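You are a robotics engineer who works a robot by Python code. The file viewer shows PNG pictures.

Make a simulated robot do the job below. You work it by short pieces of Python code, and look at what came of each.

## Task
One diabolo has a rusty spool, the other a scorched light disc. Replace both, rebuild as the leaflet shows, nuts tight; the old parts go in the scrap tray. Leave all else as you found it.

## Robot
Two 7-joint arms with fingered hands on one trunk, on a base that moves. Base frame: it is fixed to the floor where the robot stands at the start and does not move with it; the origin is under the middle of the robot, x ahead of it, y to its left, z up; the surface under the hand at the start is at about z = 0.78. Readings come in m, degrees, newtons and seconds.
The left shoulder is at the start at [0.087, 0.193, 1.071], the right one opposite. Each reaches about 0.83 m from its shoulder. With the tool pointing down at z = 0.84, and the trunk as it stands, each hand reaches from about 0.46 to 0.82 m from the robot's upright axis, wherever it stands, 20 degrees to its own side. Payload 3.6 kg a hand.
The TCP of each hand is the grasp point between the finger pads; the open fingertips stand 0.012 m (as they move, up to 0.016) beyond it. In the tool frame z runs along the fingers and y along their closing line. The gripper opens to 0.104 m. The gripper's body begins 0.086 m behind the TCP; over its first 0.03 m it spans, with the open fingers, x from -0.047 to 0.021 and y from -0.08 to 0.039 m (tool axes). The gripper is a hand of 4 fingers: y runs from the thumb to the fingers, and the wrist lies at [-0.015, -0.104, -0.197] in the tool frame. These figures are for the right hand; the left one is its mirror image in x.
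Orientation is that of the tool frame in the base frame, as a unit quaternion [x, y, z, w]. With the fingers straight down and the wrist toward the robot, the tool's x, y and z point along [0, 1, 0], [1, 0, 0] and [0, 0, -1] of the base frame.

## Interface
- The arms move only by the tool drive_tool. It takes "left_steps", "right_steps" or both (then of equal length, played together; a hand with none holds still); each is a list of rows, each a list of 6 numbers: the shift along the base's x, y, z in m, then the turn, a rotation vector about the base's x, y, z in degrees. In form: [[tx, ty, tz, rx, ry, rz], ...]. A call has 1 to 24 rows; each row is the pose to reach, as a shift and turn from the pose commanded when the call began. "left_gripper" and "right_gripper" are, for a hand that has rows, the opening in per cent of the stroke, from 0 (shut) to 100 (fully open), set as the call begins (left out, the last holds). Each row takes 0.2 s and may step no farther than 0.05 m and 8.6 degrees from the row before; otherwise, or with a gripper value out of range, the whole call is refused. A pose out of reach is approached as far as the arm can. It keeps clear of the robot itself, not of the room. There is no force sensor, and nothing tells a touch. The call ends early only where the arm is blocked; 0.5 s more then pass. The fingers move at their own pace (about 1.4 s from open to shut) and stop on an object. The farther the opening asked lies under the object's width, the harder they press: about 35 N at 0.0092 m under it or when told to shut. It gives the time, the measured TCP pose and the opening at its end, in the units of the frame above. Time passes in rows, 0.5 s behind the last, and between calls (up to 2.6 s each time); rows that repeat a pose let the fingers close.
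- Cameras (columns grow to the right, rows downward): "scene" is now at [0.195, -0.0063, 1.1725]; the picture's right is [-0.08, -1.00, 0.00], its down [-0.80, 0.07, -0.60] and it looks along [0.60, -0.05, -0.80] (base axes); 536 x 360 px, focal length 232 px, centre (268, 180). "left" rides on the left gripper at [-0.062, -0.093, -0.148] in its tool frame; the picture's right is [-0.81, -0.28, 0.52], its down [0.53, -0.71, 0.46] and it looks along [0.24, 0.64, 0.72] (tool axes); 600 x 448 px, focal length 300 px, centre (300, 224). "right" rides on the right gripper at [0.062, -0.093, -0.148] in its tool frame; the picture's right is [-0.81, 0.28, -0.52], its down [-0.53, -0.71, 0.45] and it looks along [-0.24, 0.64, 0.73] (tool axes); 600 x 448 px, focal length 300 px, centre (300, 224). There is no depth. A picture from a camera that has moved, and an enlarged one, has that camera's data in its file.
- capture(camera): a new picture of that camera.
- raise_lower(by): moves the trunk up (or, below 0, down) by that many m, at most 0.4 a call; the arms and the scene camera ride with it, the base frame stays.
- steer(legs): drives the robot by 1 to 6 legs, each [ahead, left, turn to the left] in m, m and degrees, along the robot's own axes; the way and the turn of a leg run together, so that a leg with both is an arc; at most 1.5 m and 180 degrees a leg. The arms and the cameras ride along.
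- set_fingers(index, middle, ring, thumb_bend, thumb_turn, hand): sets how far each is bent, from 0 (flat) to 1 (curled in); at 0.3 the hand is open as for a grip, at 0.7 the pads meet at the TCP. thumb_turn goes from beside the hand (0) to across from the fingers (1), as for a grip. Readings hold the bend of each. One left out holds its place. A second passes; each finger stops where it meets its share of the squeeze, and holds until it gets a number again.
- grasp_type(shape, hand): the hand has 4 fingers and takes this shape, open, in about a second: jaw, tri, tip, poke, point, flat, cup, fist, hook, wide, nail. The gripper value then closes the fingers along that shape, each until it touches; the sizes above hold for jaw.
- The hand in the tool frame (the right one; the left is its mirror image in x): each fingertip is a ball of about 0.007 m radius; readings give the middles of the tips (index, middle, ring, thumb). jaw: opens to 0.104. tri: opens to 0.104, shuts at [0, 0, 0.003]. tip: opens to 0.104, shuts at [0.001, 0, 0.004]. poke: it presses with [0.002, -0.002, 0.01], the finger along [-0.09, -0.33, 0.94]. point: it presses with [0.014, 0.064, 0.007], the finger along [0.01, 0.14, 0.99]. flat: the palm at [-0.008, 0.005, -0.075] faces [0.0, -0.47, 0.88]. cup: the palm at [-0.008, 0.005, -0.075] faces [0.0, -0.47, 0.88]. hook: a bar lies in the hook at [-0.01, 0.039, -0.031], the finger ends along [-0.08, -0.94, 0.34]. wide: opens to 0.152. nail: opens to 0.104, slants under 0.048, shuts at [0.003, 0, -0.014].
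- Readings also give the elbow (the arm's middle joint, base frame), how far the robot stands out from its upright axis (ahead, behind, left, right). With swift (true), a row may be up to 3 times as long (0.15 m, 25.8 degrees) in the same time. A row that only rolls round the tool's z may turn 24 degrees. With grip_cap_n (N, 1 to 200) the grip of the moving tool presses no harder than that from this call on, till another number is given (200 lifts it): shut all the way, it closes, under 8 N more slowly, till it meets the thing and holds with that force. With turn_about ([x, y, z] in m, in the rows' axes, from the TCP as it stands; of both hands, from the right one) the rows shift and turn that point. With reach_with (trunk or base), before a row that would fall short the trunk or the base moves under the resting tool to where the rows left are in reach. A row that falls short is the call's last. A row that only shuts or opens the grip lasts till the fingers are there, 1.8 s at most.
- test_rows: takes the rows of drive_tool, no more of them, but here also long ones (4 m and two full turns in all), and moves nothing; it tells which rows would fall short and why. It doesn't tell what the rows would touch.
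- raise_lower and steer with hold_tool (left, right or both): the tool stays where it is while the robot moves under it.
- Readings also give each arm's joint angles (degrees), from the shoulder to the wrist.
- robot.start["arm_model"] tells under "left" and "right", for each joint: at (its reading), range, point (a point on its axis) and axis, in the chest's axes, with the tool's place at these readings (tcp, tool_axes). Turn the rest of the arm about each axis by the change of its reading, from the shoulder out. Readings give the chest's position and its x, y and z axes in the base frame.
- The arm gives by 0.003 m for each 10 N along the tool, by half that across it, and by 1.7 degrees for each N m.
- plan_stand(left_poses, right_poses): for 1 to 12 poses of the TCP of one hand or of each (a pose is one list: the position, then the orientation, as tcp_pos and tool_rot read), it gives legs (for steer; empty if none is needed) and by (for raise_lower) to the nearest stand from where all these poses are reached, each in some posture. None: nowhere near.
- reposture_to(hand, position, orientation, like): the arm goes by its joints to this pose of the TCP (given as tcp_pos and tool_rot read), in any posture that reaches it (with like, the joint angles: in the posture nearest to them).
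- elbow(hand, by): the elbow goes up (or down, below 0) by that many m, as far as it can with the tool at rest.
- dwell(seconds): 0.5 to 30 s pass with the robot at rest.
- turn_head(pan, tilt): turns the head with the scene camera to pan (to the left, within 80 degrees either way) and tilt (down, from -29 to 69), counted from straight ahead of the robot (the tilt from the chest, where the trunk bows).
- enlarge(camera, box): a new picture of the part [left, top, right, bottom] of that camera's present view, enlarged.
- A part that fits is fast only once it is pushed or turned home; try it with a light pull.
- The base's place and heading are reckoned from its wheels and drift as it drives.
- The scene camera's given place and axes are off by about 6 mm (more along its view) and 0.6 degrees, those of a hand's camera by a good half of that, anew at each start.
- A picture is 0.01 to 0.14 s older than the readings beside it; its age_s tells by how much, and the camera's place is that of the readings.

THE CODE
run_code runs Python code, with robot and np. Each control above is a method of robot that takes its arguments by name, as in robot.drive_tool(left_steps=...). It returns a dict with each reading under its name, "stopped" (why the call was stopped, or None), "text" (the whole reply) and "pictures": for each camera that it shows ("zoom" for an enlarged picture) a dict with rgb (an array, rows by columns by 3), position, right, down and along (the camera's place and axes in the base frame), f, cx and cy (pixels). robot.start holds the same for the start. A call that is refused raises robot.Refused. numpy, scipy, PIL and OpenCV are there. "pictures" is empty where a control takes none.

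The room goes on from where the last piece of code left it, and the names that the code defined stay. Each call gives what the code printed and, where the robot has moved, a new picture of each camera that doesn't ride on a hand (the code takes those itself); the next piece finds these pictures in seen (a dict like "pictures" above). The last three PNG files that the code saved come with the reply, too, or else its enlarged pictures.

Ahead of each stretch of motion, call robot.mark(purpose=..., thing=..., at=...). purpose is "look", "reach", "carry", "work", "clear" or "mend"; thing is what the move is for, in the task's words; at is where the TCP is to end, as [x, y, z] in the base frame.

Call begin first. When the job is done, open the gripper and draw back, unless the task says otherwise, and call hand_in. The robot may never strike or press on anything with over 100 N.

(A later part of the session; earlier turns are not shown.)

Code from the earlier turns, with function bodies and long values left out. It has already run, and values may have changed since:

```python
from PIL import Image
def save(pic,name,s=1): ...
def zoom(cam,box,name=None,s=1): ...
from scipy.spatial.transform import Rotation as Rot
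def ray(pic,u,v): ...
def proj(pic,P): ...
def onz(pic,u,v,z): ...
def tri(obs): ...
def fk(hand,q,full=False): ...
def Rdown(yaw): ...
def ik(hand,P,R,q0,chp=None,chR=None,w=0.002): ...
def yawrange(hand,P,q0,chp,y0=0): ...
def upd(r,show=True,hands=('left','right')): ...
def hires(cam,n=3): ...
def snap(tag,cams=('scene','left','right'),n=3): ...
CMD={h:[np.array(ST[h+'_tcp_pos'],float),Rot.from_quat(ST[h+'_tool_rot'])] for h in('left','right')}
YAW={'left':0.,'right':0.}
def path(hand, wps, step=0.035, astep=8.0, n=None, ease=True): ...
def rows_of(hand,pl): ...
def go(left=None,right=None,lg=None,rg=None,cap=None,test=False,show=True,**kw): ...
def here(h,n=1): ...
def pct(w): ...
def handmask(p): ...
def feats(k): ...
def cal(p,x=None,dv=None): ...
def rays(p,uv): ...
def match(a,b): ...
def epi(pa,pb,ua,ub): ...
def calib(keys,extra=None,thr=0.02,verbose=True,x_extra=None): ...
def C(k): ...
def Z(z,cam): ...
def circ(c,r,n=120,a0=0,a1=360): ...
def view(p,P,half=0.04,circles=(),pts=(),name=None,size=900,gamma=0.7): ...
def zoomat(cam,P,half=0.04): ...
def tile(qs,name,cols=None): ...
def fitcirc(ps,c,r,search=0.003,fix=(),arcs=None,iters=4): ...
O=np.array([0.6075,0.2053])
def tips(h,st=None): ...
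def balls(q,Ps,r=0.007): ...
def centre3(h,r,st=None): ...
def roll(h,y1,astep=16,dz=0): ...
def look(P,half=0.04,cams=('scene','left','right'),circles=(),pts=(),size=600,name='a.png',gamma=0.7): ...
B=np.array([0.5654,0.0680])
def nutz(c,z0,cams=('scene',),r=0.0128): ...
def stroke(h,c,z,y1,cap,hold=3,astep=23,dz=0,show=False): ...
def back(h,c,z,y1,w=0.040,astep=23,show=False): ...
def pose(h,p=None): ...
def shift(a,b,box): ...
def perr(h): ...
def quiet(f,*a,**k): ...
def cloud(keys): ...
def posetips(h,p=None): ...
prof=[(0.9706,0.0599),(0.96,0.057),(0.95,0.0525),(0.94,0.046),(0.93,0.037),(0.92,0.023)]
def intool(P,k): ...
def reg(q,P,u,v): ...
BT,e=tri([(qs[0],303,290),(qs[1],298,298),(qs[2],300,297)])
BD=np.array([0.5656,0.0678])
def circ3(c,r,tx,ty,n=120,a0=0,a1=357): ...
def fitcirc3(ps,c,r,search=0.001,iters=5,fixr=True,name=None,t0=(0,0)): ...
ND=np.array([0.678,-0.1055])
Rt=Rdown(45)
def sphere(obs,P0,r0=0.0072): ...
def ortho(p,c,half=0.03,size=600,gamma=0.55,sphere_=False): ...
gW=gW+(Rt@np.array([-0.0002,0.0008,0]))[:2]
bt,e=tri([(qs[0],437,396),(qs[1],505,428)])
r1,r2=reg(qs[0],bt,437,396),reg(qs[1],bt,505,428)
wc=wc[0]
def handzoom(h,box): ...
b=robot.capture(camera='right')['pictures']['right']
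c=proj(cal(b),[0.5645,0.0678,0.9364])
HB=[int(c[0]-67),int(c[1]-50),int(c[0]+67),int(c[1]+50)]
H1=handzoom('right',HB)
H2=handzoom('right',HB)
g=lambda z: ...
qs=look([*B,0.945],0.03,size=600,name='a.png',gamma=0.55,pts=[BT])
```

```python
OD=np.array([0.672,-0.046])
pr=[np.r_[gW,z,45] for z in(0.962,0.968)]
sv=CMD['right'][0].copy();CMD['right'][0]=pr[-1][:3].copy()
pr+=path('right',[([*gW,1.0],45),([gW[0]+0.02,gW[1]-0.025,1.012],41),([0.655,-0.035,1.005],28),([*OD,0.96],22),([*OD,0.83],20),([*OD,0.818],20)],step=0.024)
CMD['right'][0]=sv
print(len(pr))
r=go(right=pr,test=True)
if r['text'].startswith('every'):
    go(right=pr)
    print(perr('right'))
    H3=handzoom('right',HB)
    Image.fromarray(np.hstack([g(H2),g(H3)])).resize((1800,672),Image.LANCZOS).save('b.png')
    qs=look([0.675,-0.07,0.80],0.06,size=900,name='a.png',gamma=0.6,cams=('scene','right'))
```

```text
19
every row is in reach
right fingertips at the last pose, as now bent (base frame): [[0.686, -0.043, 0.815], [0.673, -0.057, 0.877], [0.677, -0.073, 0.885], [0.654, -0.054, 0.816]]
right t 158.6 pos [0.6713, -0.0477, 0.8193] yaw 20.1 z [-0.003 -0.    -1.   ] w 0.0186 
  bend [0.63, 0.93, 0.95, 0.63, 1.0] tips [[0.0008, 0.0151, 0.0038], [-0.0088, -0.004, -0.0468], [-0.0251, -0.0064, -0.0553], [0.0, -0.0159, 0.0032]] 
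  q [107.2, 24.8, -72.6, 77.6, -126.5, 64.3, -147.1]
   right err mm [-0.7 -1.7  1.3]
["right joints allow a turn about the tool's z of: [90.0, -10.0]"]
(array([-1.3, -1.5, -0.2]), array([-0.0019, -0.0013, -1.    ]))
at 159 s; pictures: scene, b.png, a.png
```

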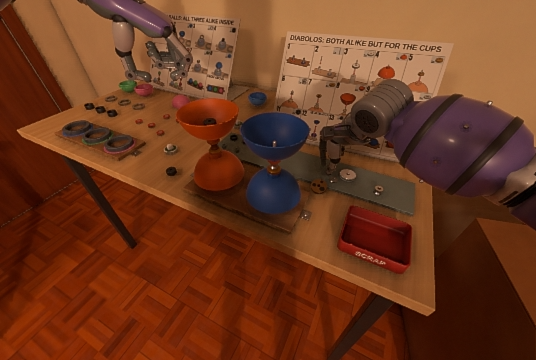

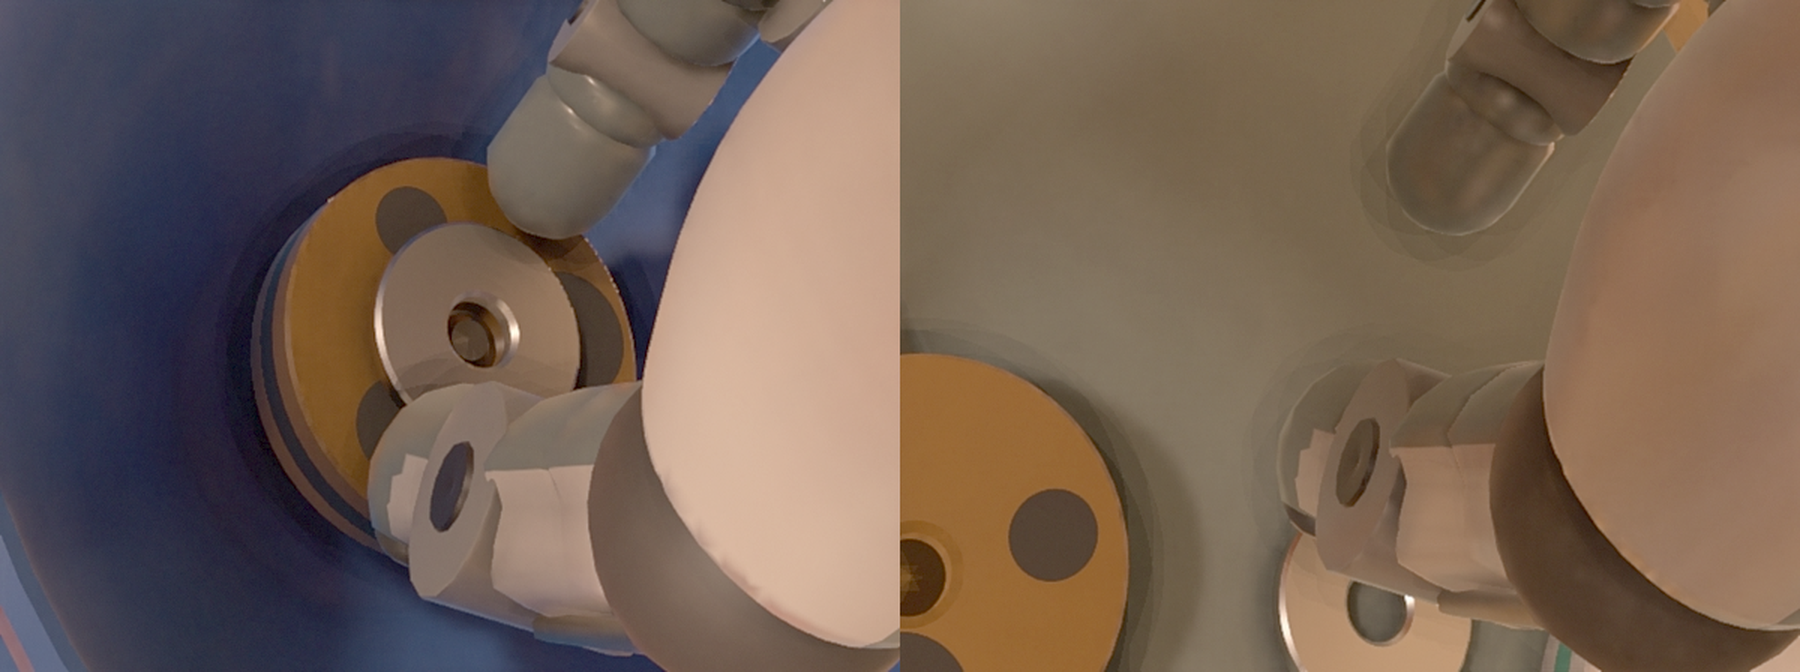

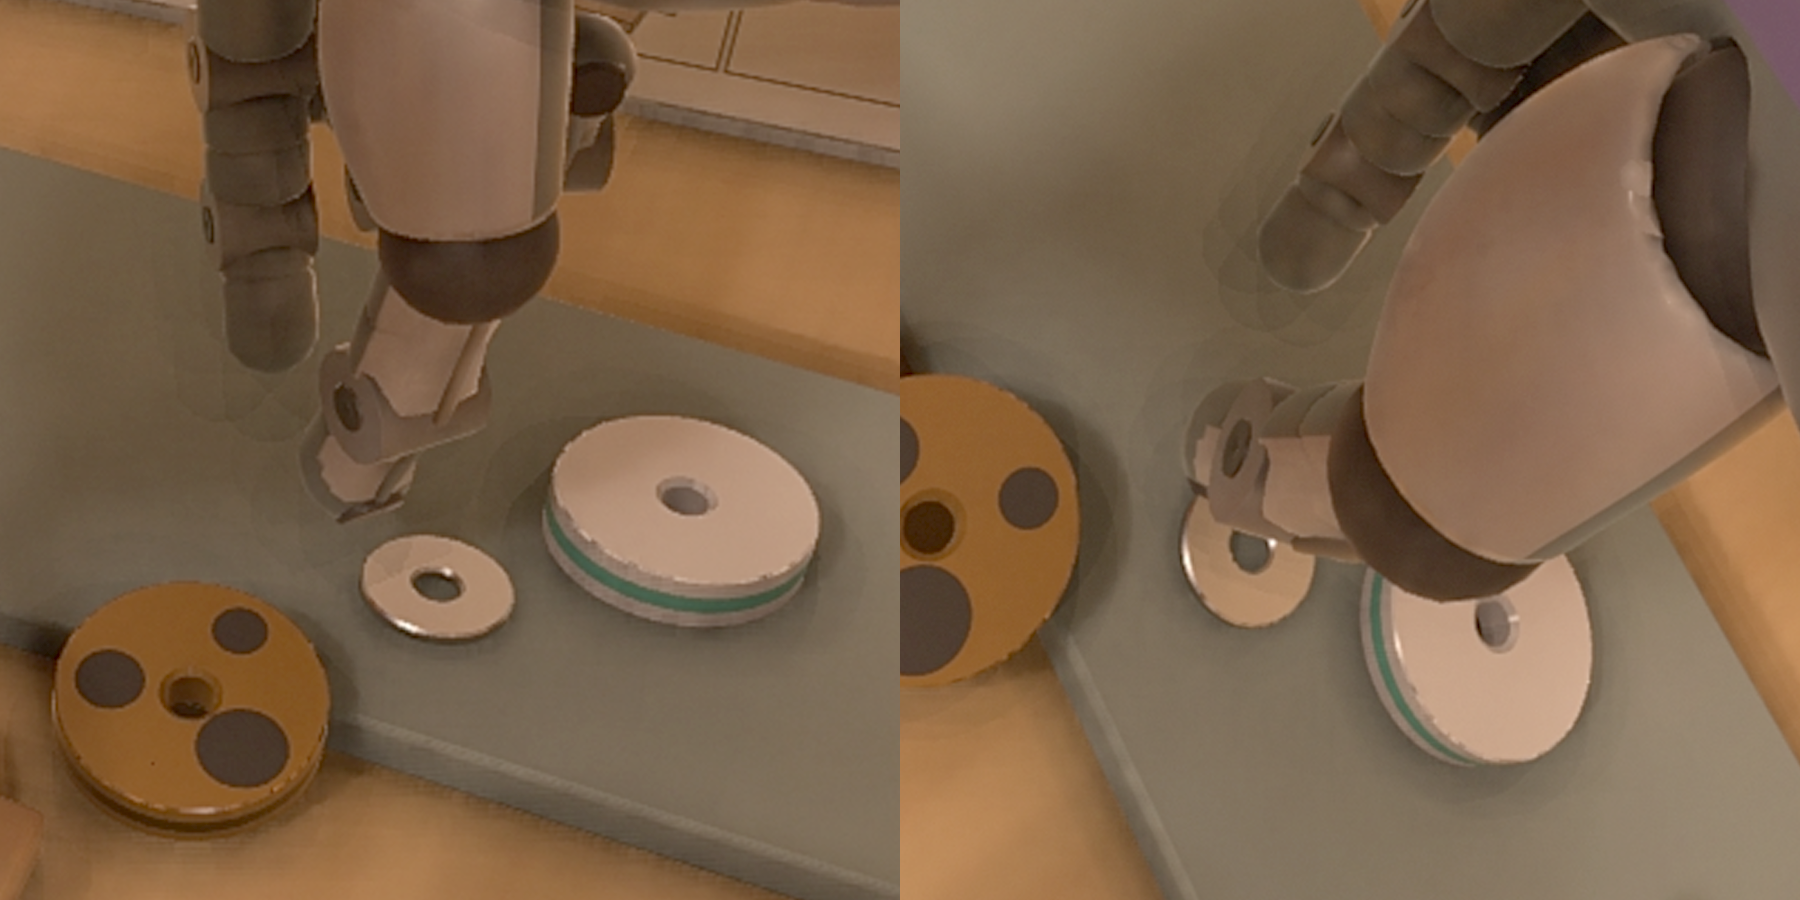

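```python
snap('k',('scene','right','left'))
calib(['Sa','La','Ra','Lb','Rb','Le','Lh','Sk','Rk','Lk'])
ps=[C('Sk'),C('Rk')]
print(tri([(qs[0],190,692),(qs[1],32,525)]),tri([(qs[0],437,583),(qs[1],352,548)]),tri([(qs[0],686,495),(qs[1],597,624)]))
tile([view(C(k),[0.64,-0.06,0.79],0.09,size=600) for k in('Sk','Rk','Lk')],'a.png')
tile([view(C(k),[*B,0.92],0.08,size=600,pts=[BT]) for k in('Sk','Rk','Lk')],'b.png')
```

```text
[('Sa', 'La', 440, 0.18), ('Sa', 'Ra', 240, 0.16), ('Sa', 'Lb', 160, 0.16), ('Sa', 'Rb', 172, 0.14), ('Sa', 'Le', 6, 0.24), ('Sa', 'Lh', 70, 0.13), ('Sa', 'Rk', 42, 0.16), ('Sa', 'Lk', 68, 0.2), ('La', 'Ra', 152, 0.16), ('La', 'Lb', 62, 0.25), ('La', 'Rb', 76, 0.2), ('La', 'Le', 27, 0.1), ('La', 'Lh', 7, 0.11), ('La', 'Sk', 286, 0.19), ('La', 'Rk', 43, 0.19), ('La', 'Lk', 16, 0.15), ('Ra', 'Lb', 100, 0.11), ('Ra', 'Rb', 414, 0.13), ('Ra', 'Le', 38, 0.11), ('Ra', 'Lh', 42, 0.16), ('Ra', 'Sk', 121, 0.12), ('Ra', 'Rk', 83, 0.17), ('Ra', 'Lk', 88, 0.19), ('Lb', 'Rb', 112, 0.15), ('Lb', 'Le', 56, 0.22), ('Lb', 'Lh', 371, 0.13), ('Lb', 'Sk', 107, 0.15), ('Lb', 'Rk', 9, 0.12), ('Lb', 'Lk', 381, 0.14), ('Rb', 'Le', 38, 0.1), ('Rb', 'Lh', 41, 0.08), ('Rb', 'Sk', 144, 0.13), ('Rb', 'Rk', 88, 0.17), ('Rb', 'Lk', 85, 0.07), ('Le', 'Lh', 95, 0.27), ('Le', 'Rk', 25, 0.25), ('Le', 'Lk', 128, 0.23), ('Lh', 'Sk', 22, 0.15), ('Lh', 'Rk', 9, 0.64), ('Lh', 'Lk', 171, 0.15), ('Sk', 'Rk', 59, 0.23), ('Sk', 'Lk', 65, 0.21), ('Rk', 'Lk', 6, 0.1)]
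scene [-3.3  6.1 13.7] [-0.43  0.08  0.14] sd [0.5 1.3 1.2] [0.05 0.07 0.06]
left [0.1 0.8 1.3] [ 0.06  0.19 -0.27] sd [0.9 0.8 1.2] [0.05 0.05 0.06]
right [-0.3 -3.2 -4. ] [-0.15 -0.25  0.03] sd [1.  0.9 1.2] [0.06 0.06 0.06]
  Sa [-0.   0.1  0. ] [0. 0. 0.]
  La [-0.2  0.2 -0.2] [0.01 0.01 0.02]
  Ra [-0.5 -0.2 -0.2] [ 0.01 -0.04 -0.05]
  Lb [0.2 0.4 0.7] [-0.05  0.04 -0.07]
  Rb [ 0.6  0.5 -0. ] [-0.04  0.05  0.02]
  Le [-0.3 -0.  -0.5] [ 0.01 -0.03 -0.02]
  Lh [ 0.8 -0.  -0.1] [ 0.03 -0.01  0.05]
  Sk [ 0. -0.  0.] [-0.01 -0.    0.  ]
  Rk [-0.1 -0.3  0.1] [ 0.03 -0.02  0.02]
  Lk [-0.4 -0.5  0.1] [ 0.   -0.01  0.02]
(array([ 0.6266, -0.0342,  0.7906]), [0.0004, 0.0004]) (array([ 0.659 , -0.0701,  0.7879]), [0.0004, 0.0004]) (array([ 0.6768, -0.1054,  0.7949]), [0.0004, 0.0004])
at 159 s; pictures: a.png, b.png
```

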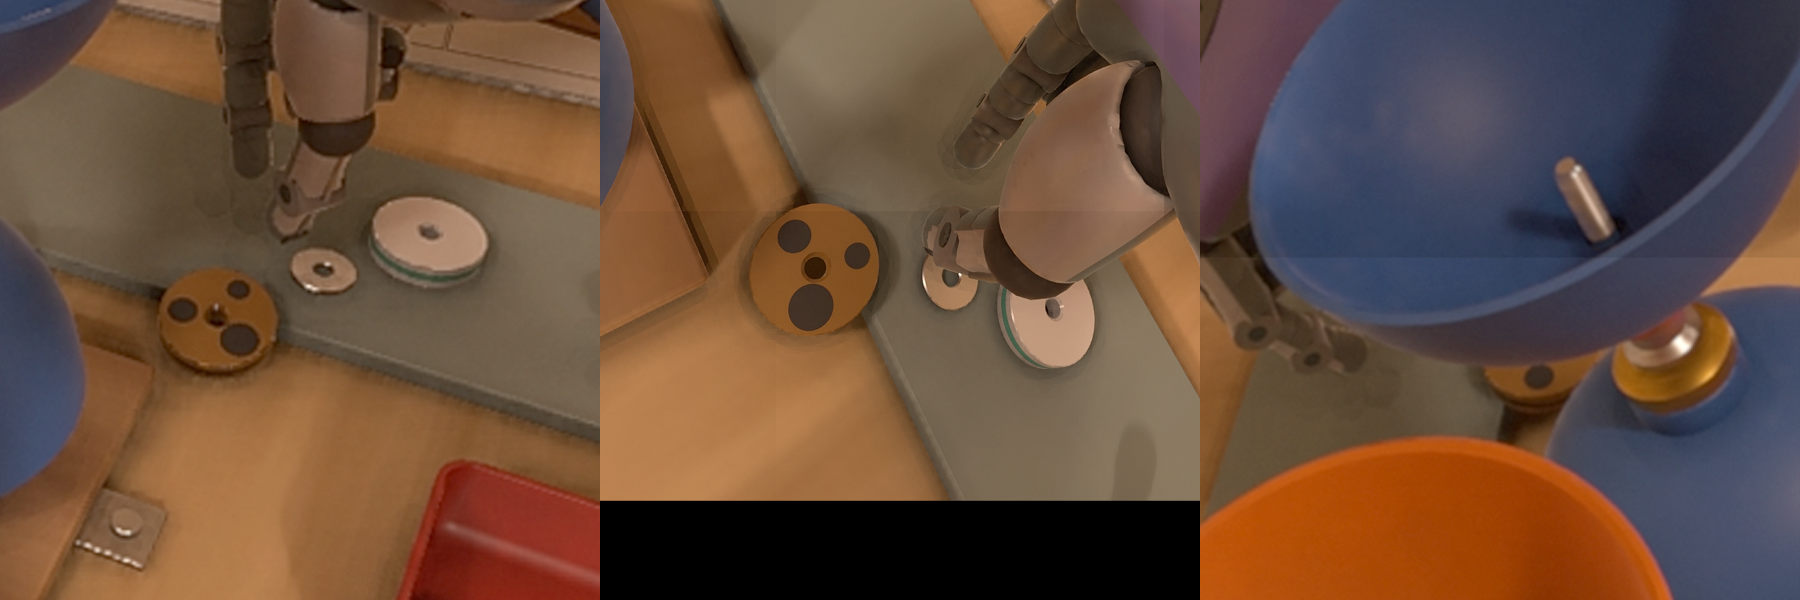

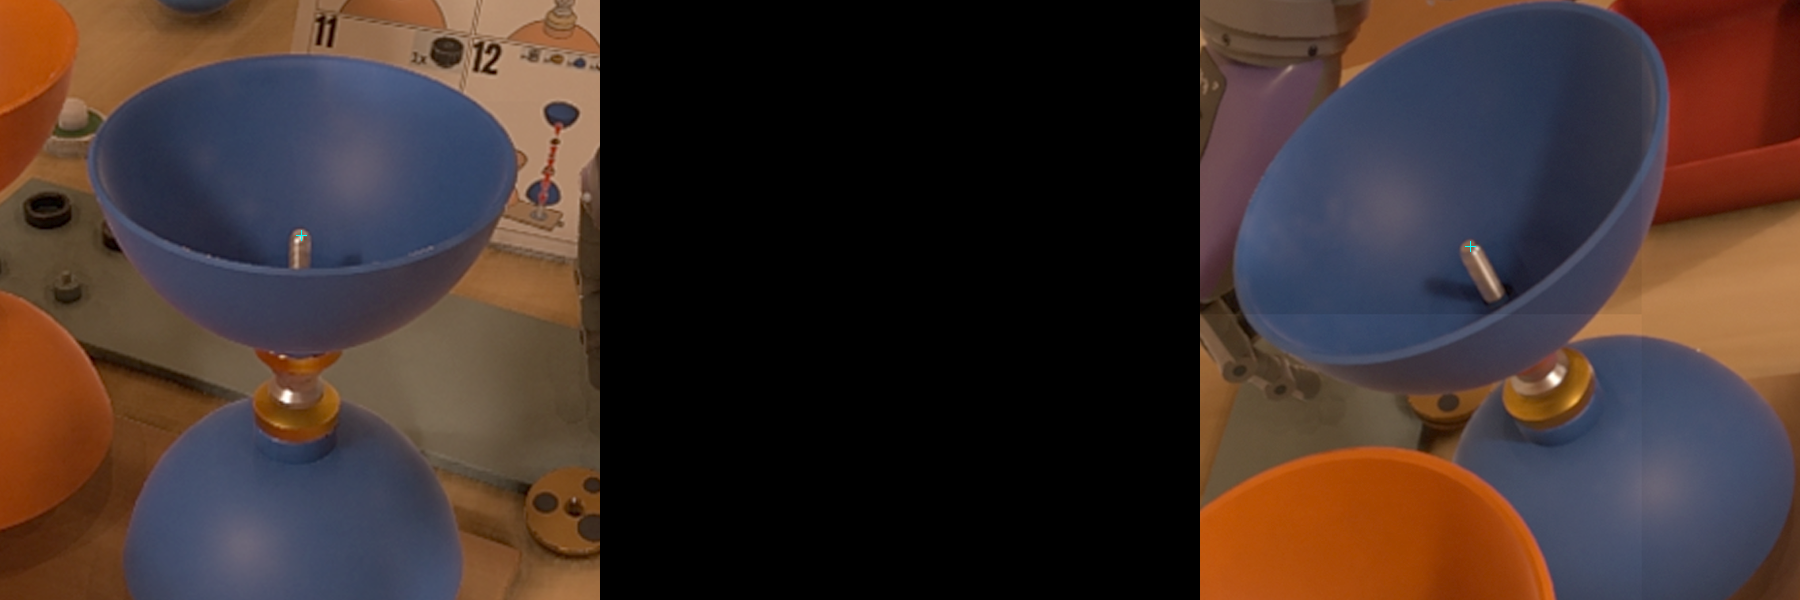

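```python
od=fitcirc3(ps,[0.6266,-0.0342,0.7906],0.0187,search=0.002,t0=(-0.08,-0.27));print(od)
wa=fitcirc3(ps,[0.659,-0.0701,0.7879],0.0108,search=0.0012);print(wa)
nd=fitcirc3(ps,[0.6768,-0.1054,0.7949],0.0187,search=0.0012);print(nd)
TILT={'left':np.zeros(2),'right':np.zeros(2)}
def Rof(p):
    t=np.r_[p[4:6],0,0][:2]
    return Rdown(p[3])@Rot.from_euler('XY',t,degrees=True).as_matrix()
def full(p): return np.r_[p,0,0,0,0][:6] if len(p)<6 else np.array(p,float)
def cur(h): return np.r_[CMD[h][0],YAW[h],TILT[h]]
def here(h,n=1): return [cur(h)]*n
def rows_of(hand,pl):
    out=[];c=cur(hand)
    for p in pl:
        p=full(p)
        if np.allclose(p[4:],c[4:]): rv=[0.,0.,float(p[3]-c[3])]
        else: rv=list(map(float,Rot.from_matrix(Rof(p)@Rof(c).T).as_rotvec(degrees=True)))
        out.append([*map(float,p[:3]-c[:3]),*rv])
    return out
def path(hand,wps,step=0.035,astep=8.0,n=None,ease=True,start=None):
    pts=np.array([cur(hand) if start is None else full(start)]+[full(np.r_[np.array(w[0],float),w[1:]]) for w in wps]);d=np.diff(pts,axis=0)
    cost=np.maximum(np.linalg.norm(d[:,:3],axis=1)/step,np.linalg.norm(d[:,3:],axis=1)/astep)+1e-9
    s=np.r_[0,np.cumsum(cost)]
    if n is None: n=int(np.ceil(s[-1]))+(1 if ease and s[-1]>2 else 0)
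    n=max(n,1);w=np.ones(n)
    if ease and n>=4 and n-1>=s[-1]: w[0]=w[-1]=0.5
    t=np.cumsum(w)/w.sum()*s[-1]
    return [np.array([np.interp(x,s,pts[:,k]) for k in range(6)]) for x in t]
_go0=go
def go(left=None,right=None,test=False,**kw):
    r=_go0(left,right,test=test,**kw)
    if not test:
        for h,p in(('left',left),('right',right)):
            if p is not None: TILT[h]=full(p[-1])[4:6].copy()
    return r
def camclear(h,pl,axes=None):
    # smallest gap between the camera box / wrist and the upper cups' rims
    out=[]
    for p in pl:
        p=full(p);R=Rof(p);sx=1 if h=='right' else -1
        for off,rad in(((0.062*sx,-0.093,-0.148),0.025),((-0.015*sx,-0.104,-0.197),0.05),((-0.01*sx,-0.06,-0.13),0.04)):
            P=p[:3]+R@np.array(off)
            for A in(axes or (B,O)):
                rr=np.linalg.norm(P[:2]-A)
                out.append(min(np.hypot(max(rr-r_,0),P[2]-z_) for z_,r_ in prof)-rad)
    return round(min(out),3)
O=np.array([0.6085,0.2056])
for y in(25,30,40):
    pr=path('right',[([0.6266,-0.0342,0.82],y,-11,0),([0.6266,-0.0342,0.795],y,-11,0)])
    print(y,camclear('right',pr[2:]),robot.test_rows(right_steps=rows_of('right',pr))['text'][:200])
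print(camclear('right',here('right')))
```

```text
(array([ 0.6273, -0.0335,  0.7893]), array([ -5.8, -20.5]), np.float64(0.0187), 0.27)
(array([ 0.6601, -0.0691,  0.7873]), array([-1.5, -1.9]), np.float64(0.0108), 0.17)
(array([ 0.6778, -0.1044,  0.7932]), array([-3. , -4.9]), np.float64(0.0187), 0.21)
25 0.044 every row is in reach
right fingertips at the last pose, as now bent (base frame): [[0.64, -0.028, 0.795], [0.619, -0.049, 0.841], [0.622, -0.066, 0.848], [0.613, -0.042, 0.79]]
30 0.052 every row is in reach
right fingertips at the last pose, as now bent (base frame): [[0.64, -0.027, 0.795], [0.62, -0.05, 0.841], [0.624, -0.066, 0.848], [0.614, -0.043, 0.79]]
40 0.051 every row is in reach
right fingertips at the last pose, as now bent (base frame): [[0.638, -0.025, 0.795], [0.623, -0.051, 0.841], [0.629, -0.066, 0.848], [0.615, -0.046, 0.79]]
0.003
at 159 s; pictures: scene
```

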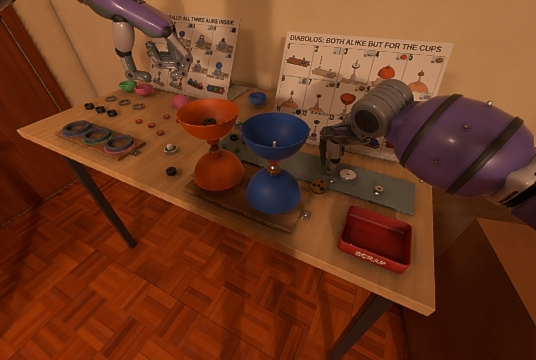

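```python
odc=np.array([0.6275,-0.0340])
gO=odc+(Rdown(40)@np.array([0,-0.0014,0]))[:2]+[0.0006,0.0013]
robot.mark(purpose='mend',thing='scorched light disc',at=[*gO,0.797])
pr=path('right',[([0.655,-0.047,0.822],32,-6,0),([*gO,0.818],40,-9,0),([*gO,0.798],40,-9,0)],step=0.012,astep=6)
print(len(pr),[camclear('right',[p]) for p in pr])
r=go(right=pr,test=True)
if r['text'].startswith('every'):
    go(right=pr,rg=pct(0.05))
    print(perr('right'))
    qs=look([*odc,0.79],0.04,size=900,name='a.png',gamma=0.6,cams=('scene','right'))
```

```text
8 [np.float64(0.01), np.float64(0.025), np.float64(0.041), np.float64(0.048), np.float64(0.056), np.float64(0.063), np.float64(0.066), np.float64(0.067)]
every row is in reach
right fingertips at the last pose, as now bent (base frame): [[0.638, -0.025, 0.797], [0.624, -0.049, 0.844], [0.631, -0.064, 0.852], [0.615, -0.045, 0.793]]
right t 160.5 pos [0.6266, -0.0361, 0.7991] yaw 39.9 z [ 0.115  0.1   -0.988] w 0.0493 
  bend [0.5, 0.93, 0.95, 0.52, 1.0] tips [[-0.0008, 0.0317, 0.0041], [-0.0088, -0.004, -0.0468], [-0.0251, -0.0064, -0.0553], [0.0002, -0.0327, 0.0036]] 
  q [100.1, 34.7, -72.3, 91.6, -121.9, 49.3, -162.6]
   right err mm [-0.4 -2.5  1.1]
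["right joints allow a turn about the tool's z of: [150.0, 0.0]"]
(array([-0.3, -0.7,  0.9]), array([ 0.1182,  0.1012, -0.9878]))
at 161 s; pictures: scene, a.png
```

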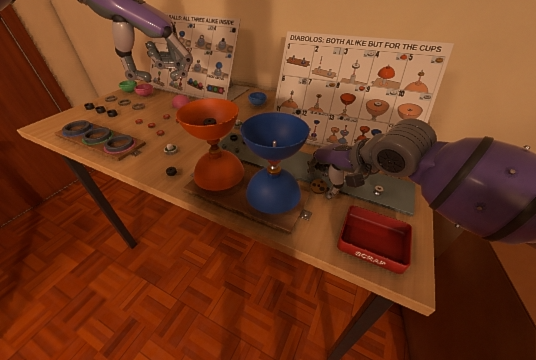

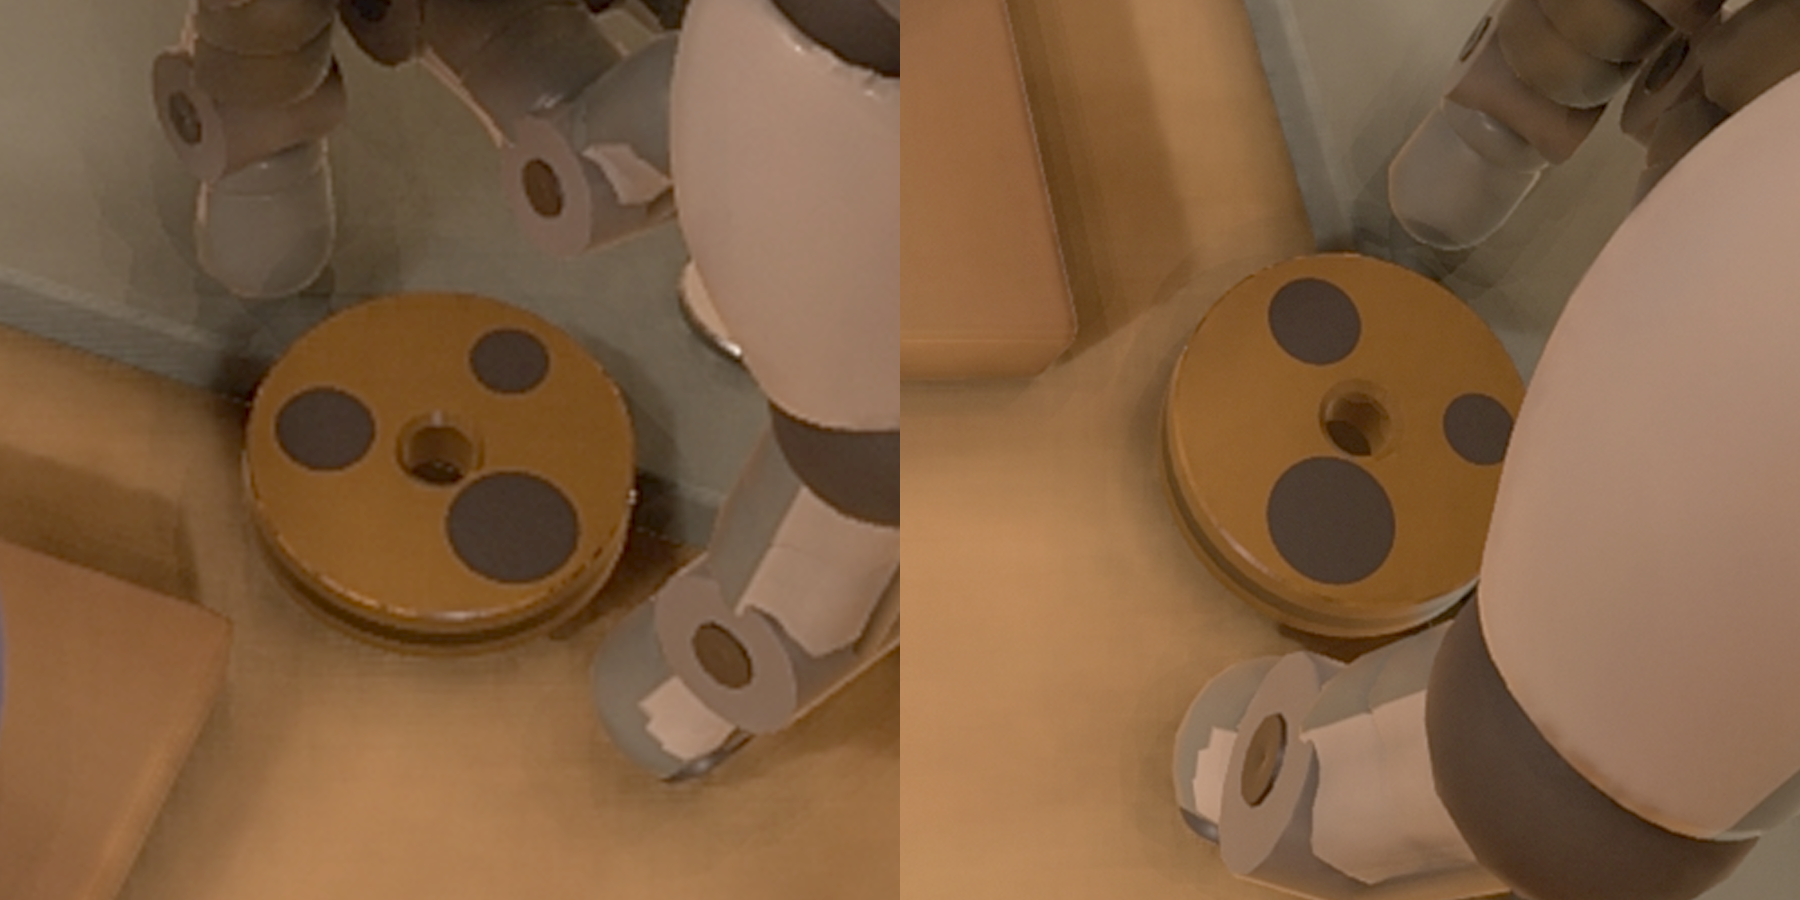

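```python
gO=gO+(Rdown(40)@np.array([0.001,0.0008,0]))[:2]
go(right=[np.r_[gO,0.7962,40,-9,0]]*2,show=False)
go(right=here('right'),rg=0,cap=5)
robot.mark(purpose='carry',thing='scorched light disc',at=[0.495,-0.125,0.80])
go(right=[np.r_[gO,z,40,-9,0] for z in(0.799,0.804,0.81)])
qs=look([*odc,0.80],0.04,size=900,name='a.png',gamma=0.6,cams=('scene','right'))
```

```text
right err mm [ 0.  -2.2  1.5]
["right joints allow a turn about the tool's z of: [150.0, 0.0]"]
right t 162.6 pos [0.627, -0.0346, 0.7979] yaw 40.0 z [ 0.118  0.101 -0.988] w 0.0331 
  bend [0.57, 0.96, 0.98, 0.57, 1.0] tips [[0.0, 0.023, 0.0038], [-0.0078, -0.0031, -0.0524], [-0.0241, -0.0076, -0.0601], [0.0001, -0.0254, 0.0034]] 
  q [100.0, 34.5, -72.3, 91.4, -122.2, 49.2, -162.4]
   right err mm [ 0.  -2.3  1.7]
["right joints allow a turn about the tool's z of: [150.0, 0.0]"]
right t 163.7 pos [0.6267, -0.0335, 0.8109] yaw 40.0 z [ 0.118  0.101 -0.988] w 0.0322 
  bend [0.57, 0.99, 1.0, 0.57, 1.0] tips [[0.001, 0.0233, 0.0048], [-0.0071, -0.0027, -0.057], [-0.025, -0.0047, -0.0642], [0.0001, -0.0254, 0.0034]] 
  q [101.2, 34.6, -71.9, 92.1, -121.3, 50.6, -162.1]
   right err mm [-0.3 -1.2  0.9]
["right joints allow a turn about the tool's z of: [150.0, 0.0]"]
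at 164 s; pictures: scene, a.png
```

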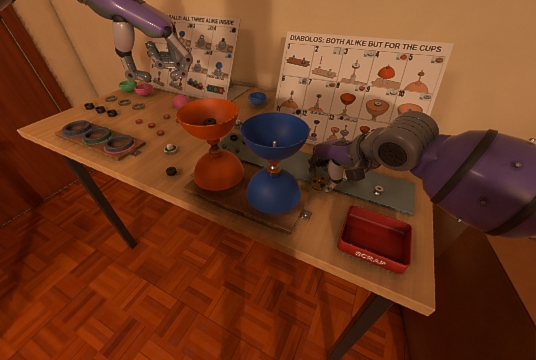

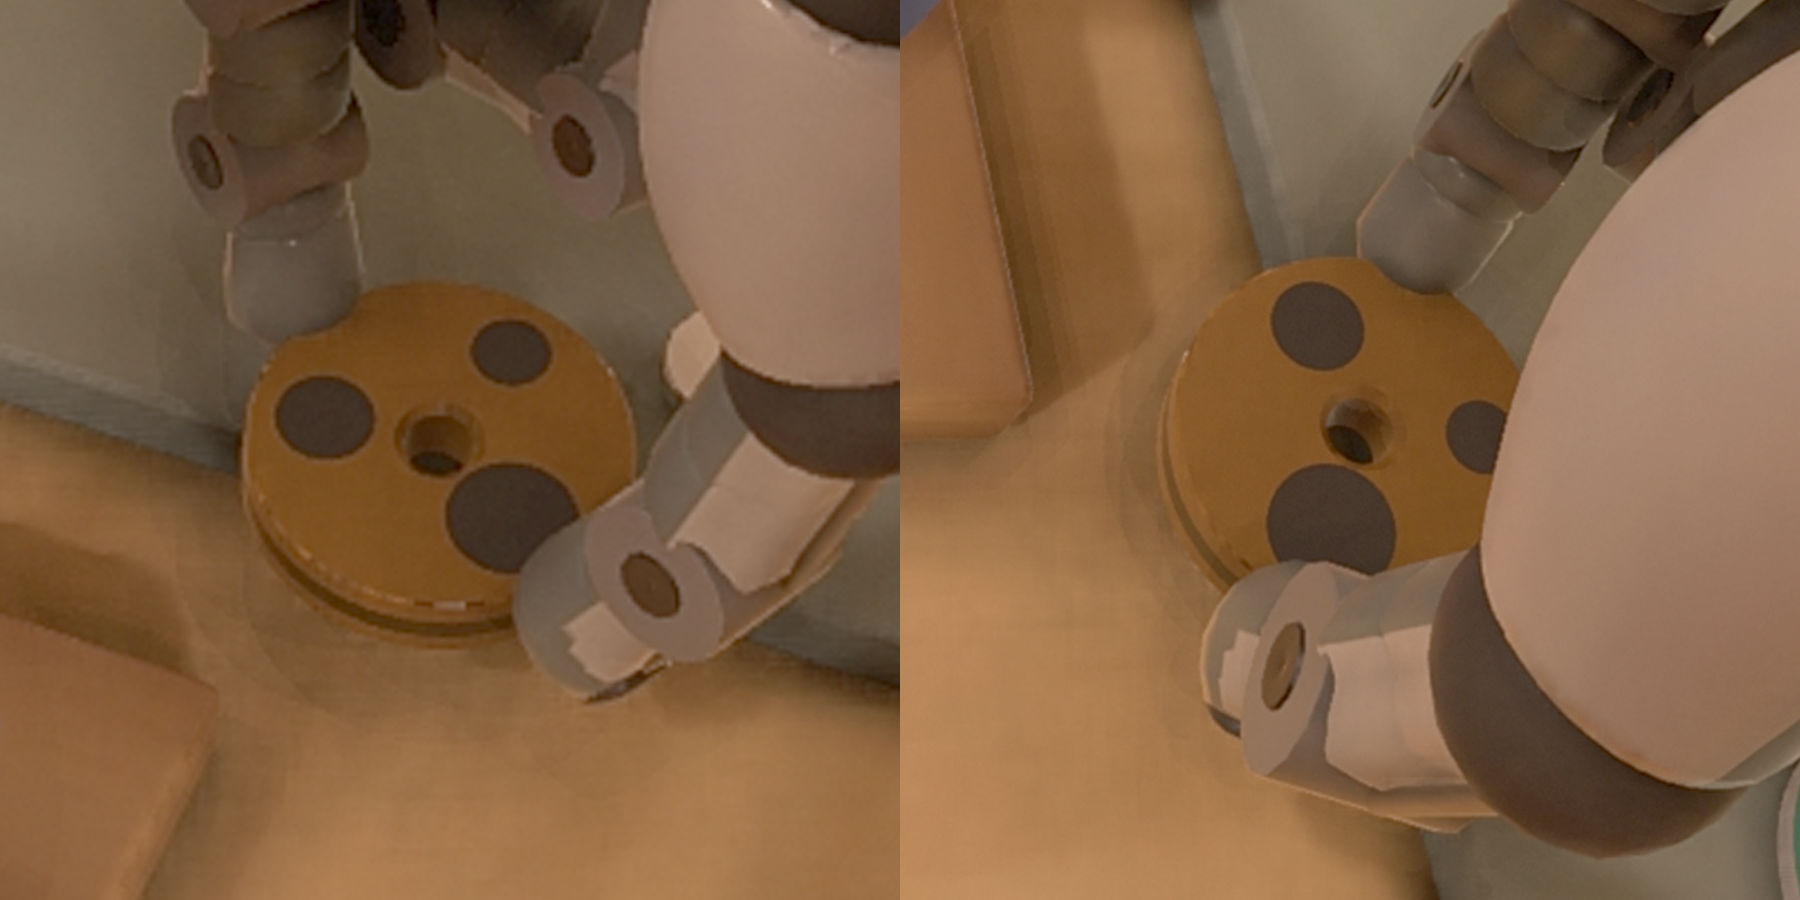

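```python
TR=np.array([0.499,-0.131])
pr=path('right',[([0.615,-0.048,0.842],38,-8,0),([0.52,-0.118,0.845],18,-1,0),([*TR,0.83],15,0,0),([*TR,0.8035],15,0,0)],step=0.024,astep=7)
print(len(pr),camclear('right',pr))
r=go(right=pr,test=True)
if r['text'].startswith('every'):
    go(right=pr)
    qs=look([*TR,0.79],0.07,size=900,name='a.png',gamma=0.6,cams=('scene','right'))
```

```text
10 0.064
every row is in reach
right fingertips at the last pose, as now bent (base frame): [[0.521, -0.126, 0.8], [0.498, -0.141, 0.861], [0.501, -0.158, 0.868], [0.475, -0.139, 0.801]]
right t 166.2 pos [0.499, -0.1322, 0.8037] yaw 15.1 z [-0.003 -0.    -1.   ] w 0.0323 
  bend [0.57, 0.99, 1.0, 0.57, 1.0] tips [[0.001, 0.0233, 0.0048], [-0.0071, -0.0027, -0.057], [-0.0246, -0.0042, -0.0654], [0.0001, -0.0254, 0.0034]] 
  q [95.5, 54.3, -71.1, 126.1, -136.1, 73.7, -123.9]
   right err mm [ 0.  -1.2  0.2]
["right joints allow a turn about the tool's z of: [310.0, -30.0]"]
at 166 s; pictures: scene, a.png
```

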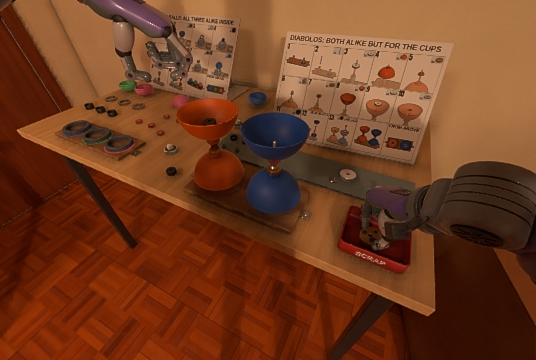

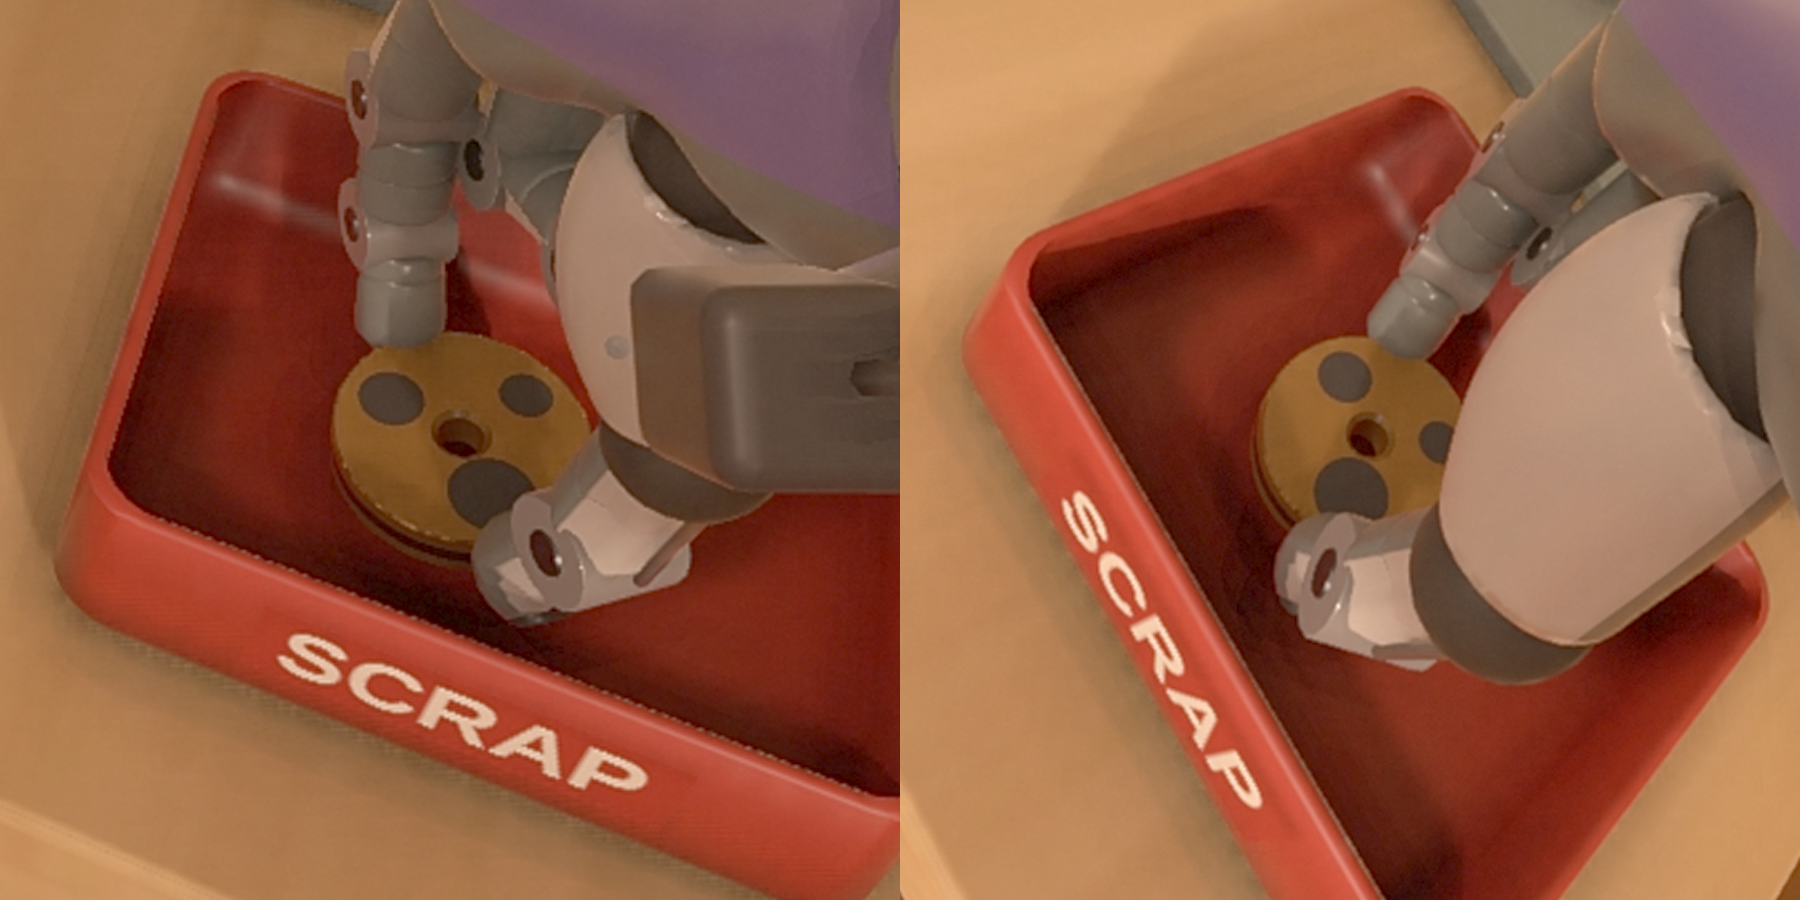

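```python
robot.mark(purpose='clear',thing='scorched light disc',at=[*TR,0.84])
go(right=[np.r_[TR,0.8015,15,0,0]]*2,rg=pct(0.042),show=False)
WA=np.array([0.6598,-0.0693])
robot.mark(purpose='reach',thing='washer of the blue diabolo',at=[*WA,0.785])
pr=path('right',[([*TR,0.83],15,0,0),([0.525,-0.122,0.85],17,0,0),([0.64,-0.077,0.84],24,0,0),([*WA,0.822],25,0,0)],step=0.035)
print(len(pr),camclear('right',pr))
r=go(right=pr,test=True)
if r['text'].startswith('every'):
    go(right=pr)
    upd(robot.grasp_type(shape='nail',hand='right'),hands=('right',))
    print(perr('right'))
    qs=look([0.668,-0.085,0.79],0.045,size=900,name='a.png',gamma=0.6,cams=('scene','right'))
    RW=qs[1]
```

```text
["right joints allow a turn about the tool's z of: [310.0, -30.0]"]
8 0.037
every row is in reach
right fingertips at the last pose, as now bent (base frame): [[0.685, -0.059, 0.819], [0.661, -0.079, 0.879], [0.666, -0.096, 0.887], [0.634, -0.083, 0.82]]
right t 169.2 pos [0.6595, -0.0717, 0.8229] yaw 25.2 z [ 0.  0. -1.] w 0.0417 
  bend [0.53, 0.93, 0.95, 0.54, 1.0] tips [[-0.0006, 0.0279, 0.0039], [-0.008, -0.0047, -0.0465], [-0.0252, -0.007, -0.0563], [0.0009, -0.0286, 0.003]] 
  q [105.8, 29.9, -70.3, 81.9, -122.5, 63.5, -154.5]
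   right err mm [-0.3 -2.4  0.9]
["right joints allow a turn about the tool's z of: [110.0, -10.0]"]
right t 170.1 pos [0.6594, -0.072, 0.8229] yaw 25.1 z [ 0.004 -0.    -1.   ] w 0.0979 
  bend [0.3, 0.93, 0.95, 0.34, 0.98] tips [[-0.0004, 0.0581, 0.0022], [-0.008, -0.0047, -0.0465], [-0.0252, -0.007, -0.0563], [-0.0005, -0.0593, 0.002]] 
  q [105.7, 30.0, -70.3, 82.1, -122.7, 63.4, -154.3]
(array([ 0.3, -2.5,  0.1]), array([ 0.0032,  0.    , -1.    ]))
at 170 s; pictures: scene, a.png
```

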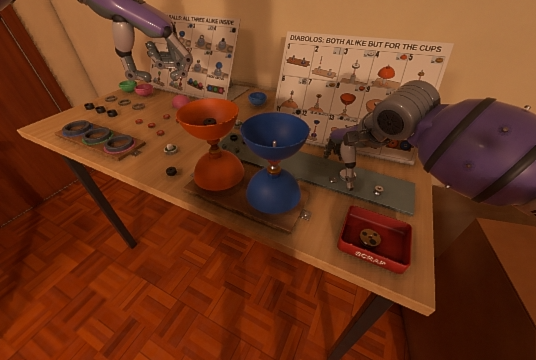

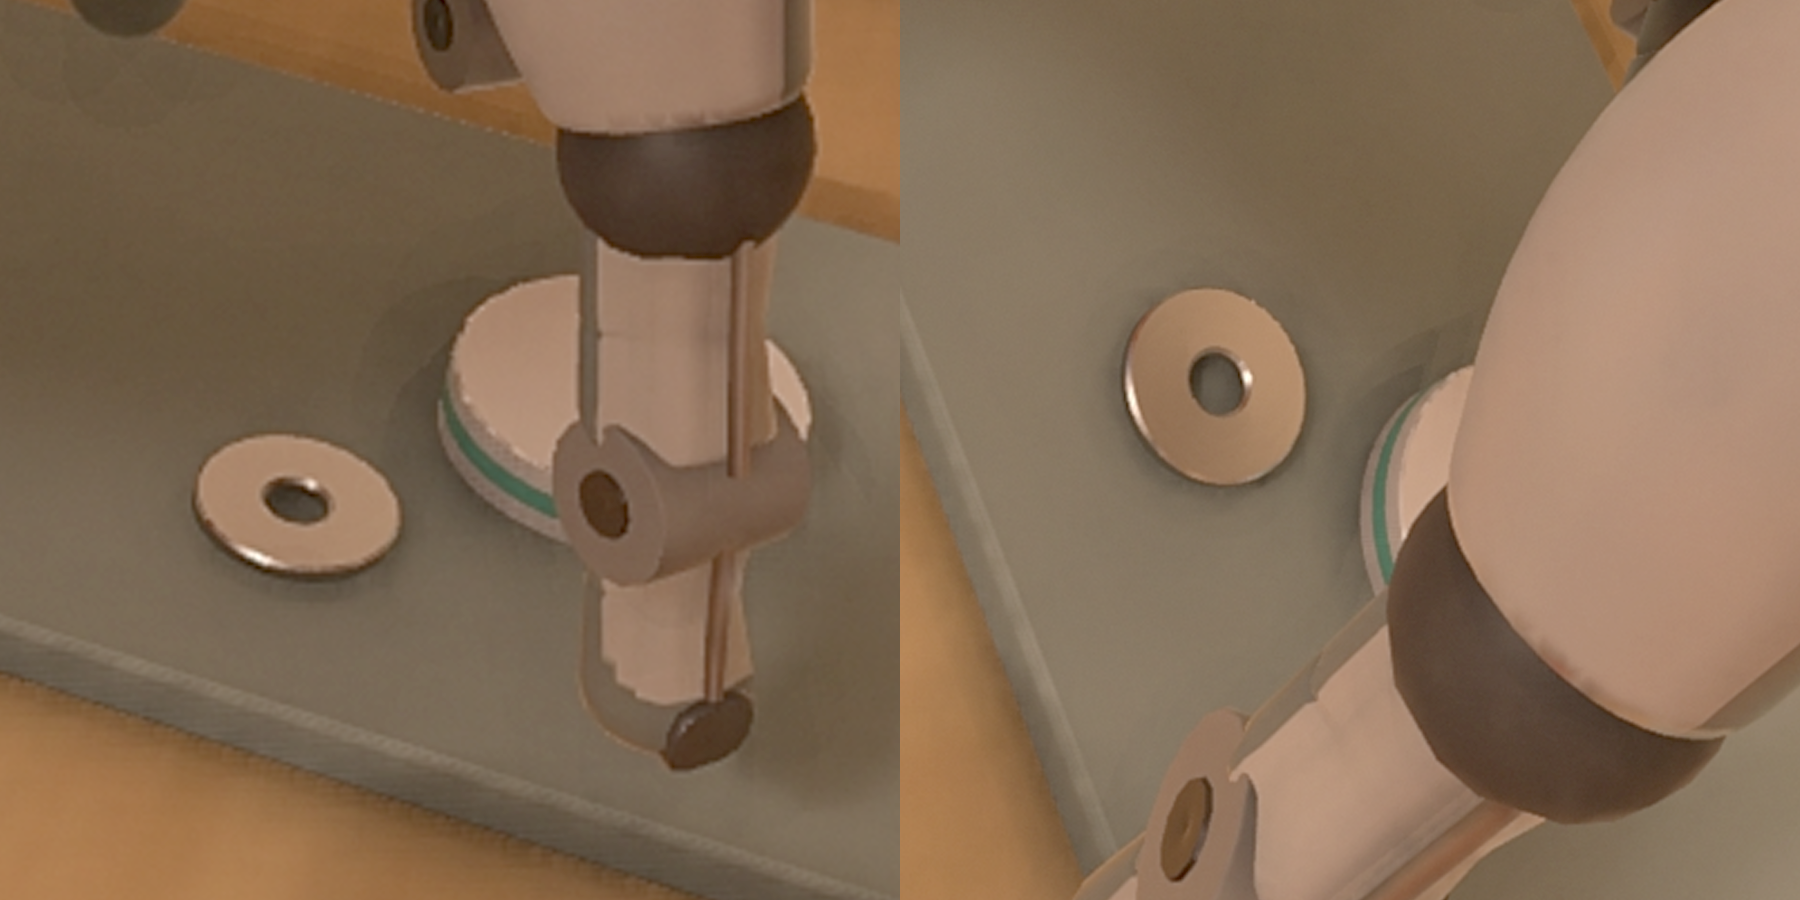

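```python
CMD['right'][0]+=[-0.0003,-0.0015,0.0006]
wa=fitcirc3(qs,[*WA,0.7875],0.0108,search=0.0012);print(wa)
w2=onz(qs[1],320,381,0.7875);print(w2)
WA=w2[:2]
gW=WA-(Rdown(25)@np.array([0.0005,-0.001,0]))[:2]
p0=CMD['right'][0][:2].copy()
pr=[np.r_[p0+(gW-p0)*s,z,25] for s,z in((0.2,0.821),(0.5,0.818),(0.8,0.814),(1,0.808),(1,0.801),(1,0.794),(1,0.790))]
go(right=pr,rg=pct(0.031),cap=5)
print(perr('right'))
qs=look([*WA,0.79],0.035,size=900,name='a.png',gamma=0.6,cams=('scene','right'))
```

```text
(array([ 0.6637, -0.0697,  0.7836]), array([-0.5, -3.3]), np.float64(0.0108), 0.11)
[ 0.6618 -0.07    0.7875]
right t 172.1 pos [0.665, -0.0701, 0.791] yaw 25.1 z [ 0.004 -0.    -1.   ] w 0.0327 
  bend [0.71, 0.94, 0.96, 0.5, 1.0] tips [[0.0016, 0.0207, -0.0149], [-0.0093, -0.0037, -0.0487], [-0.0253, -0.0065, -0.0566], [0.0021, -0.0228, -0.0162]] 
  q [103.1, 28.8, -71.5, 79.0, -124.5, 59.5, -155.0]
   right err mm [ 2.1 -0.1  1. ]
["right joints allow a turn about the tool's z of: [100.0, -10.0]"]
(array([ 2.5, -0.4, -0. ]), array([ 0.0041, -0.0014, -1.0001]))
at 172 s; pictures: scene, a.png
```

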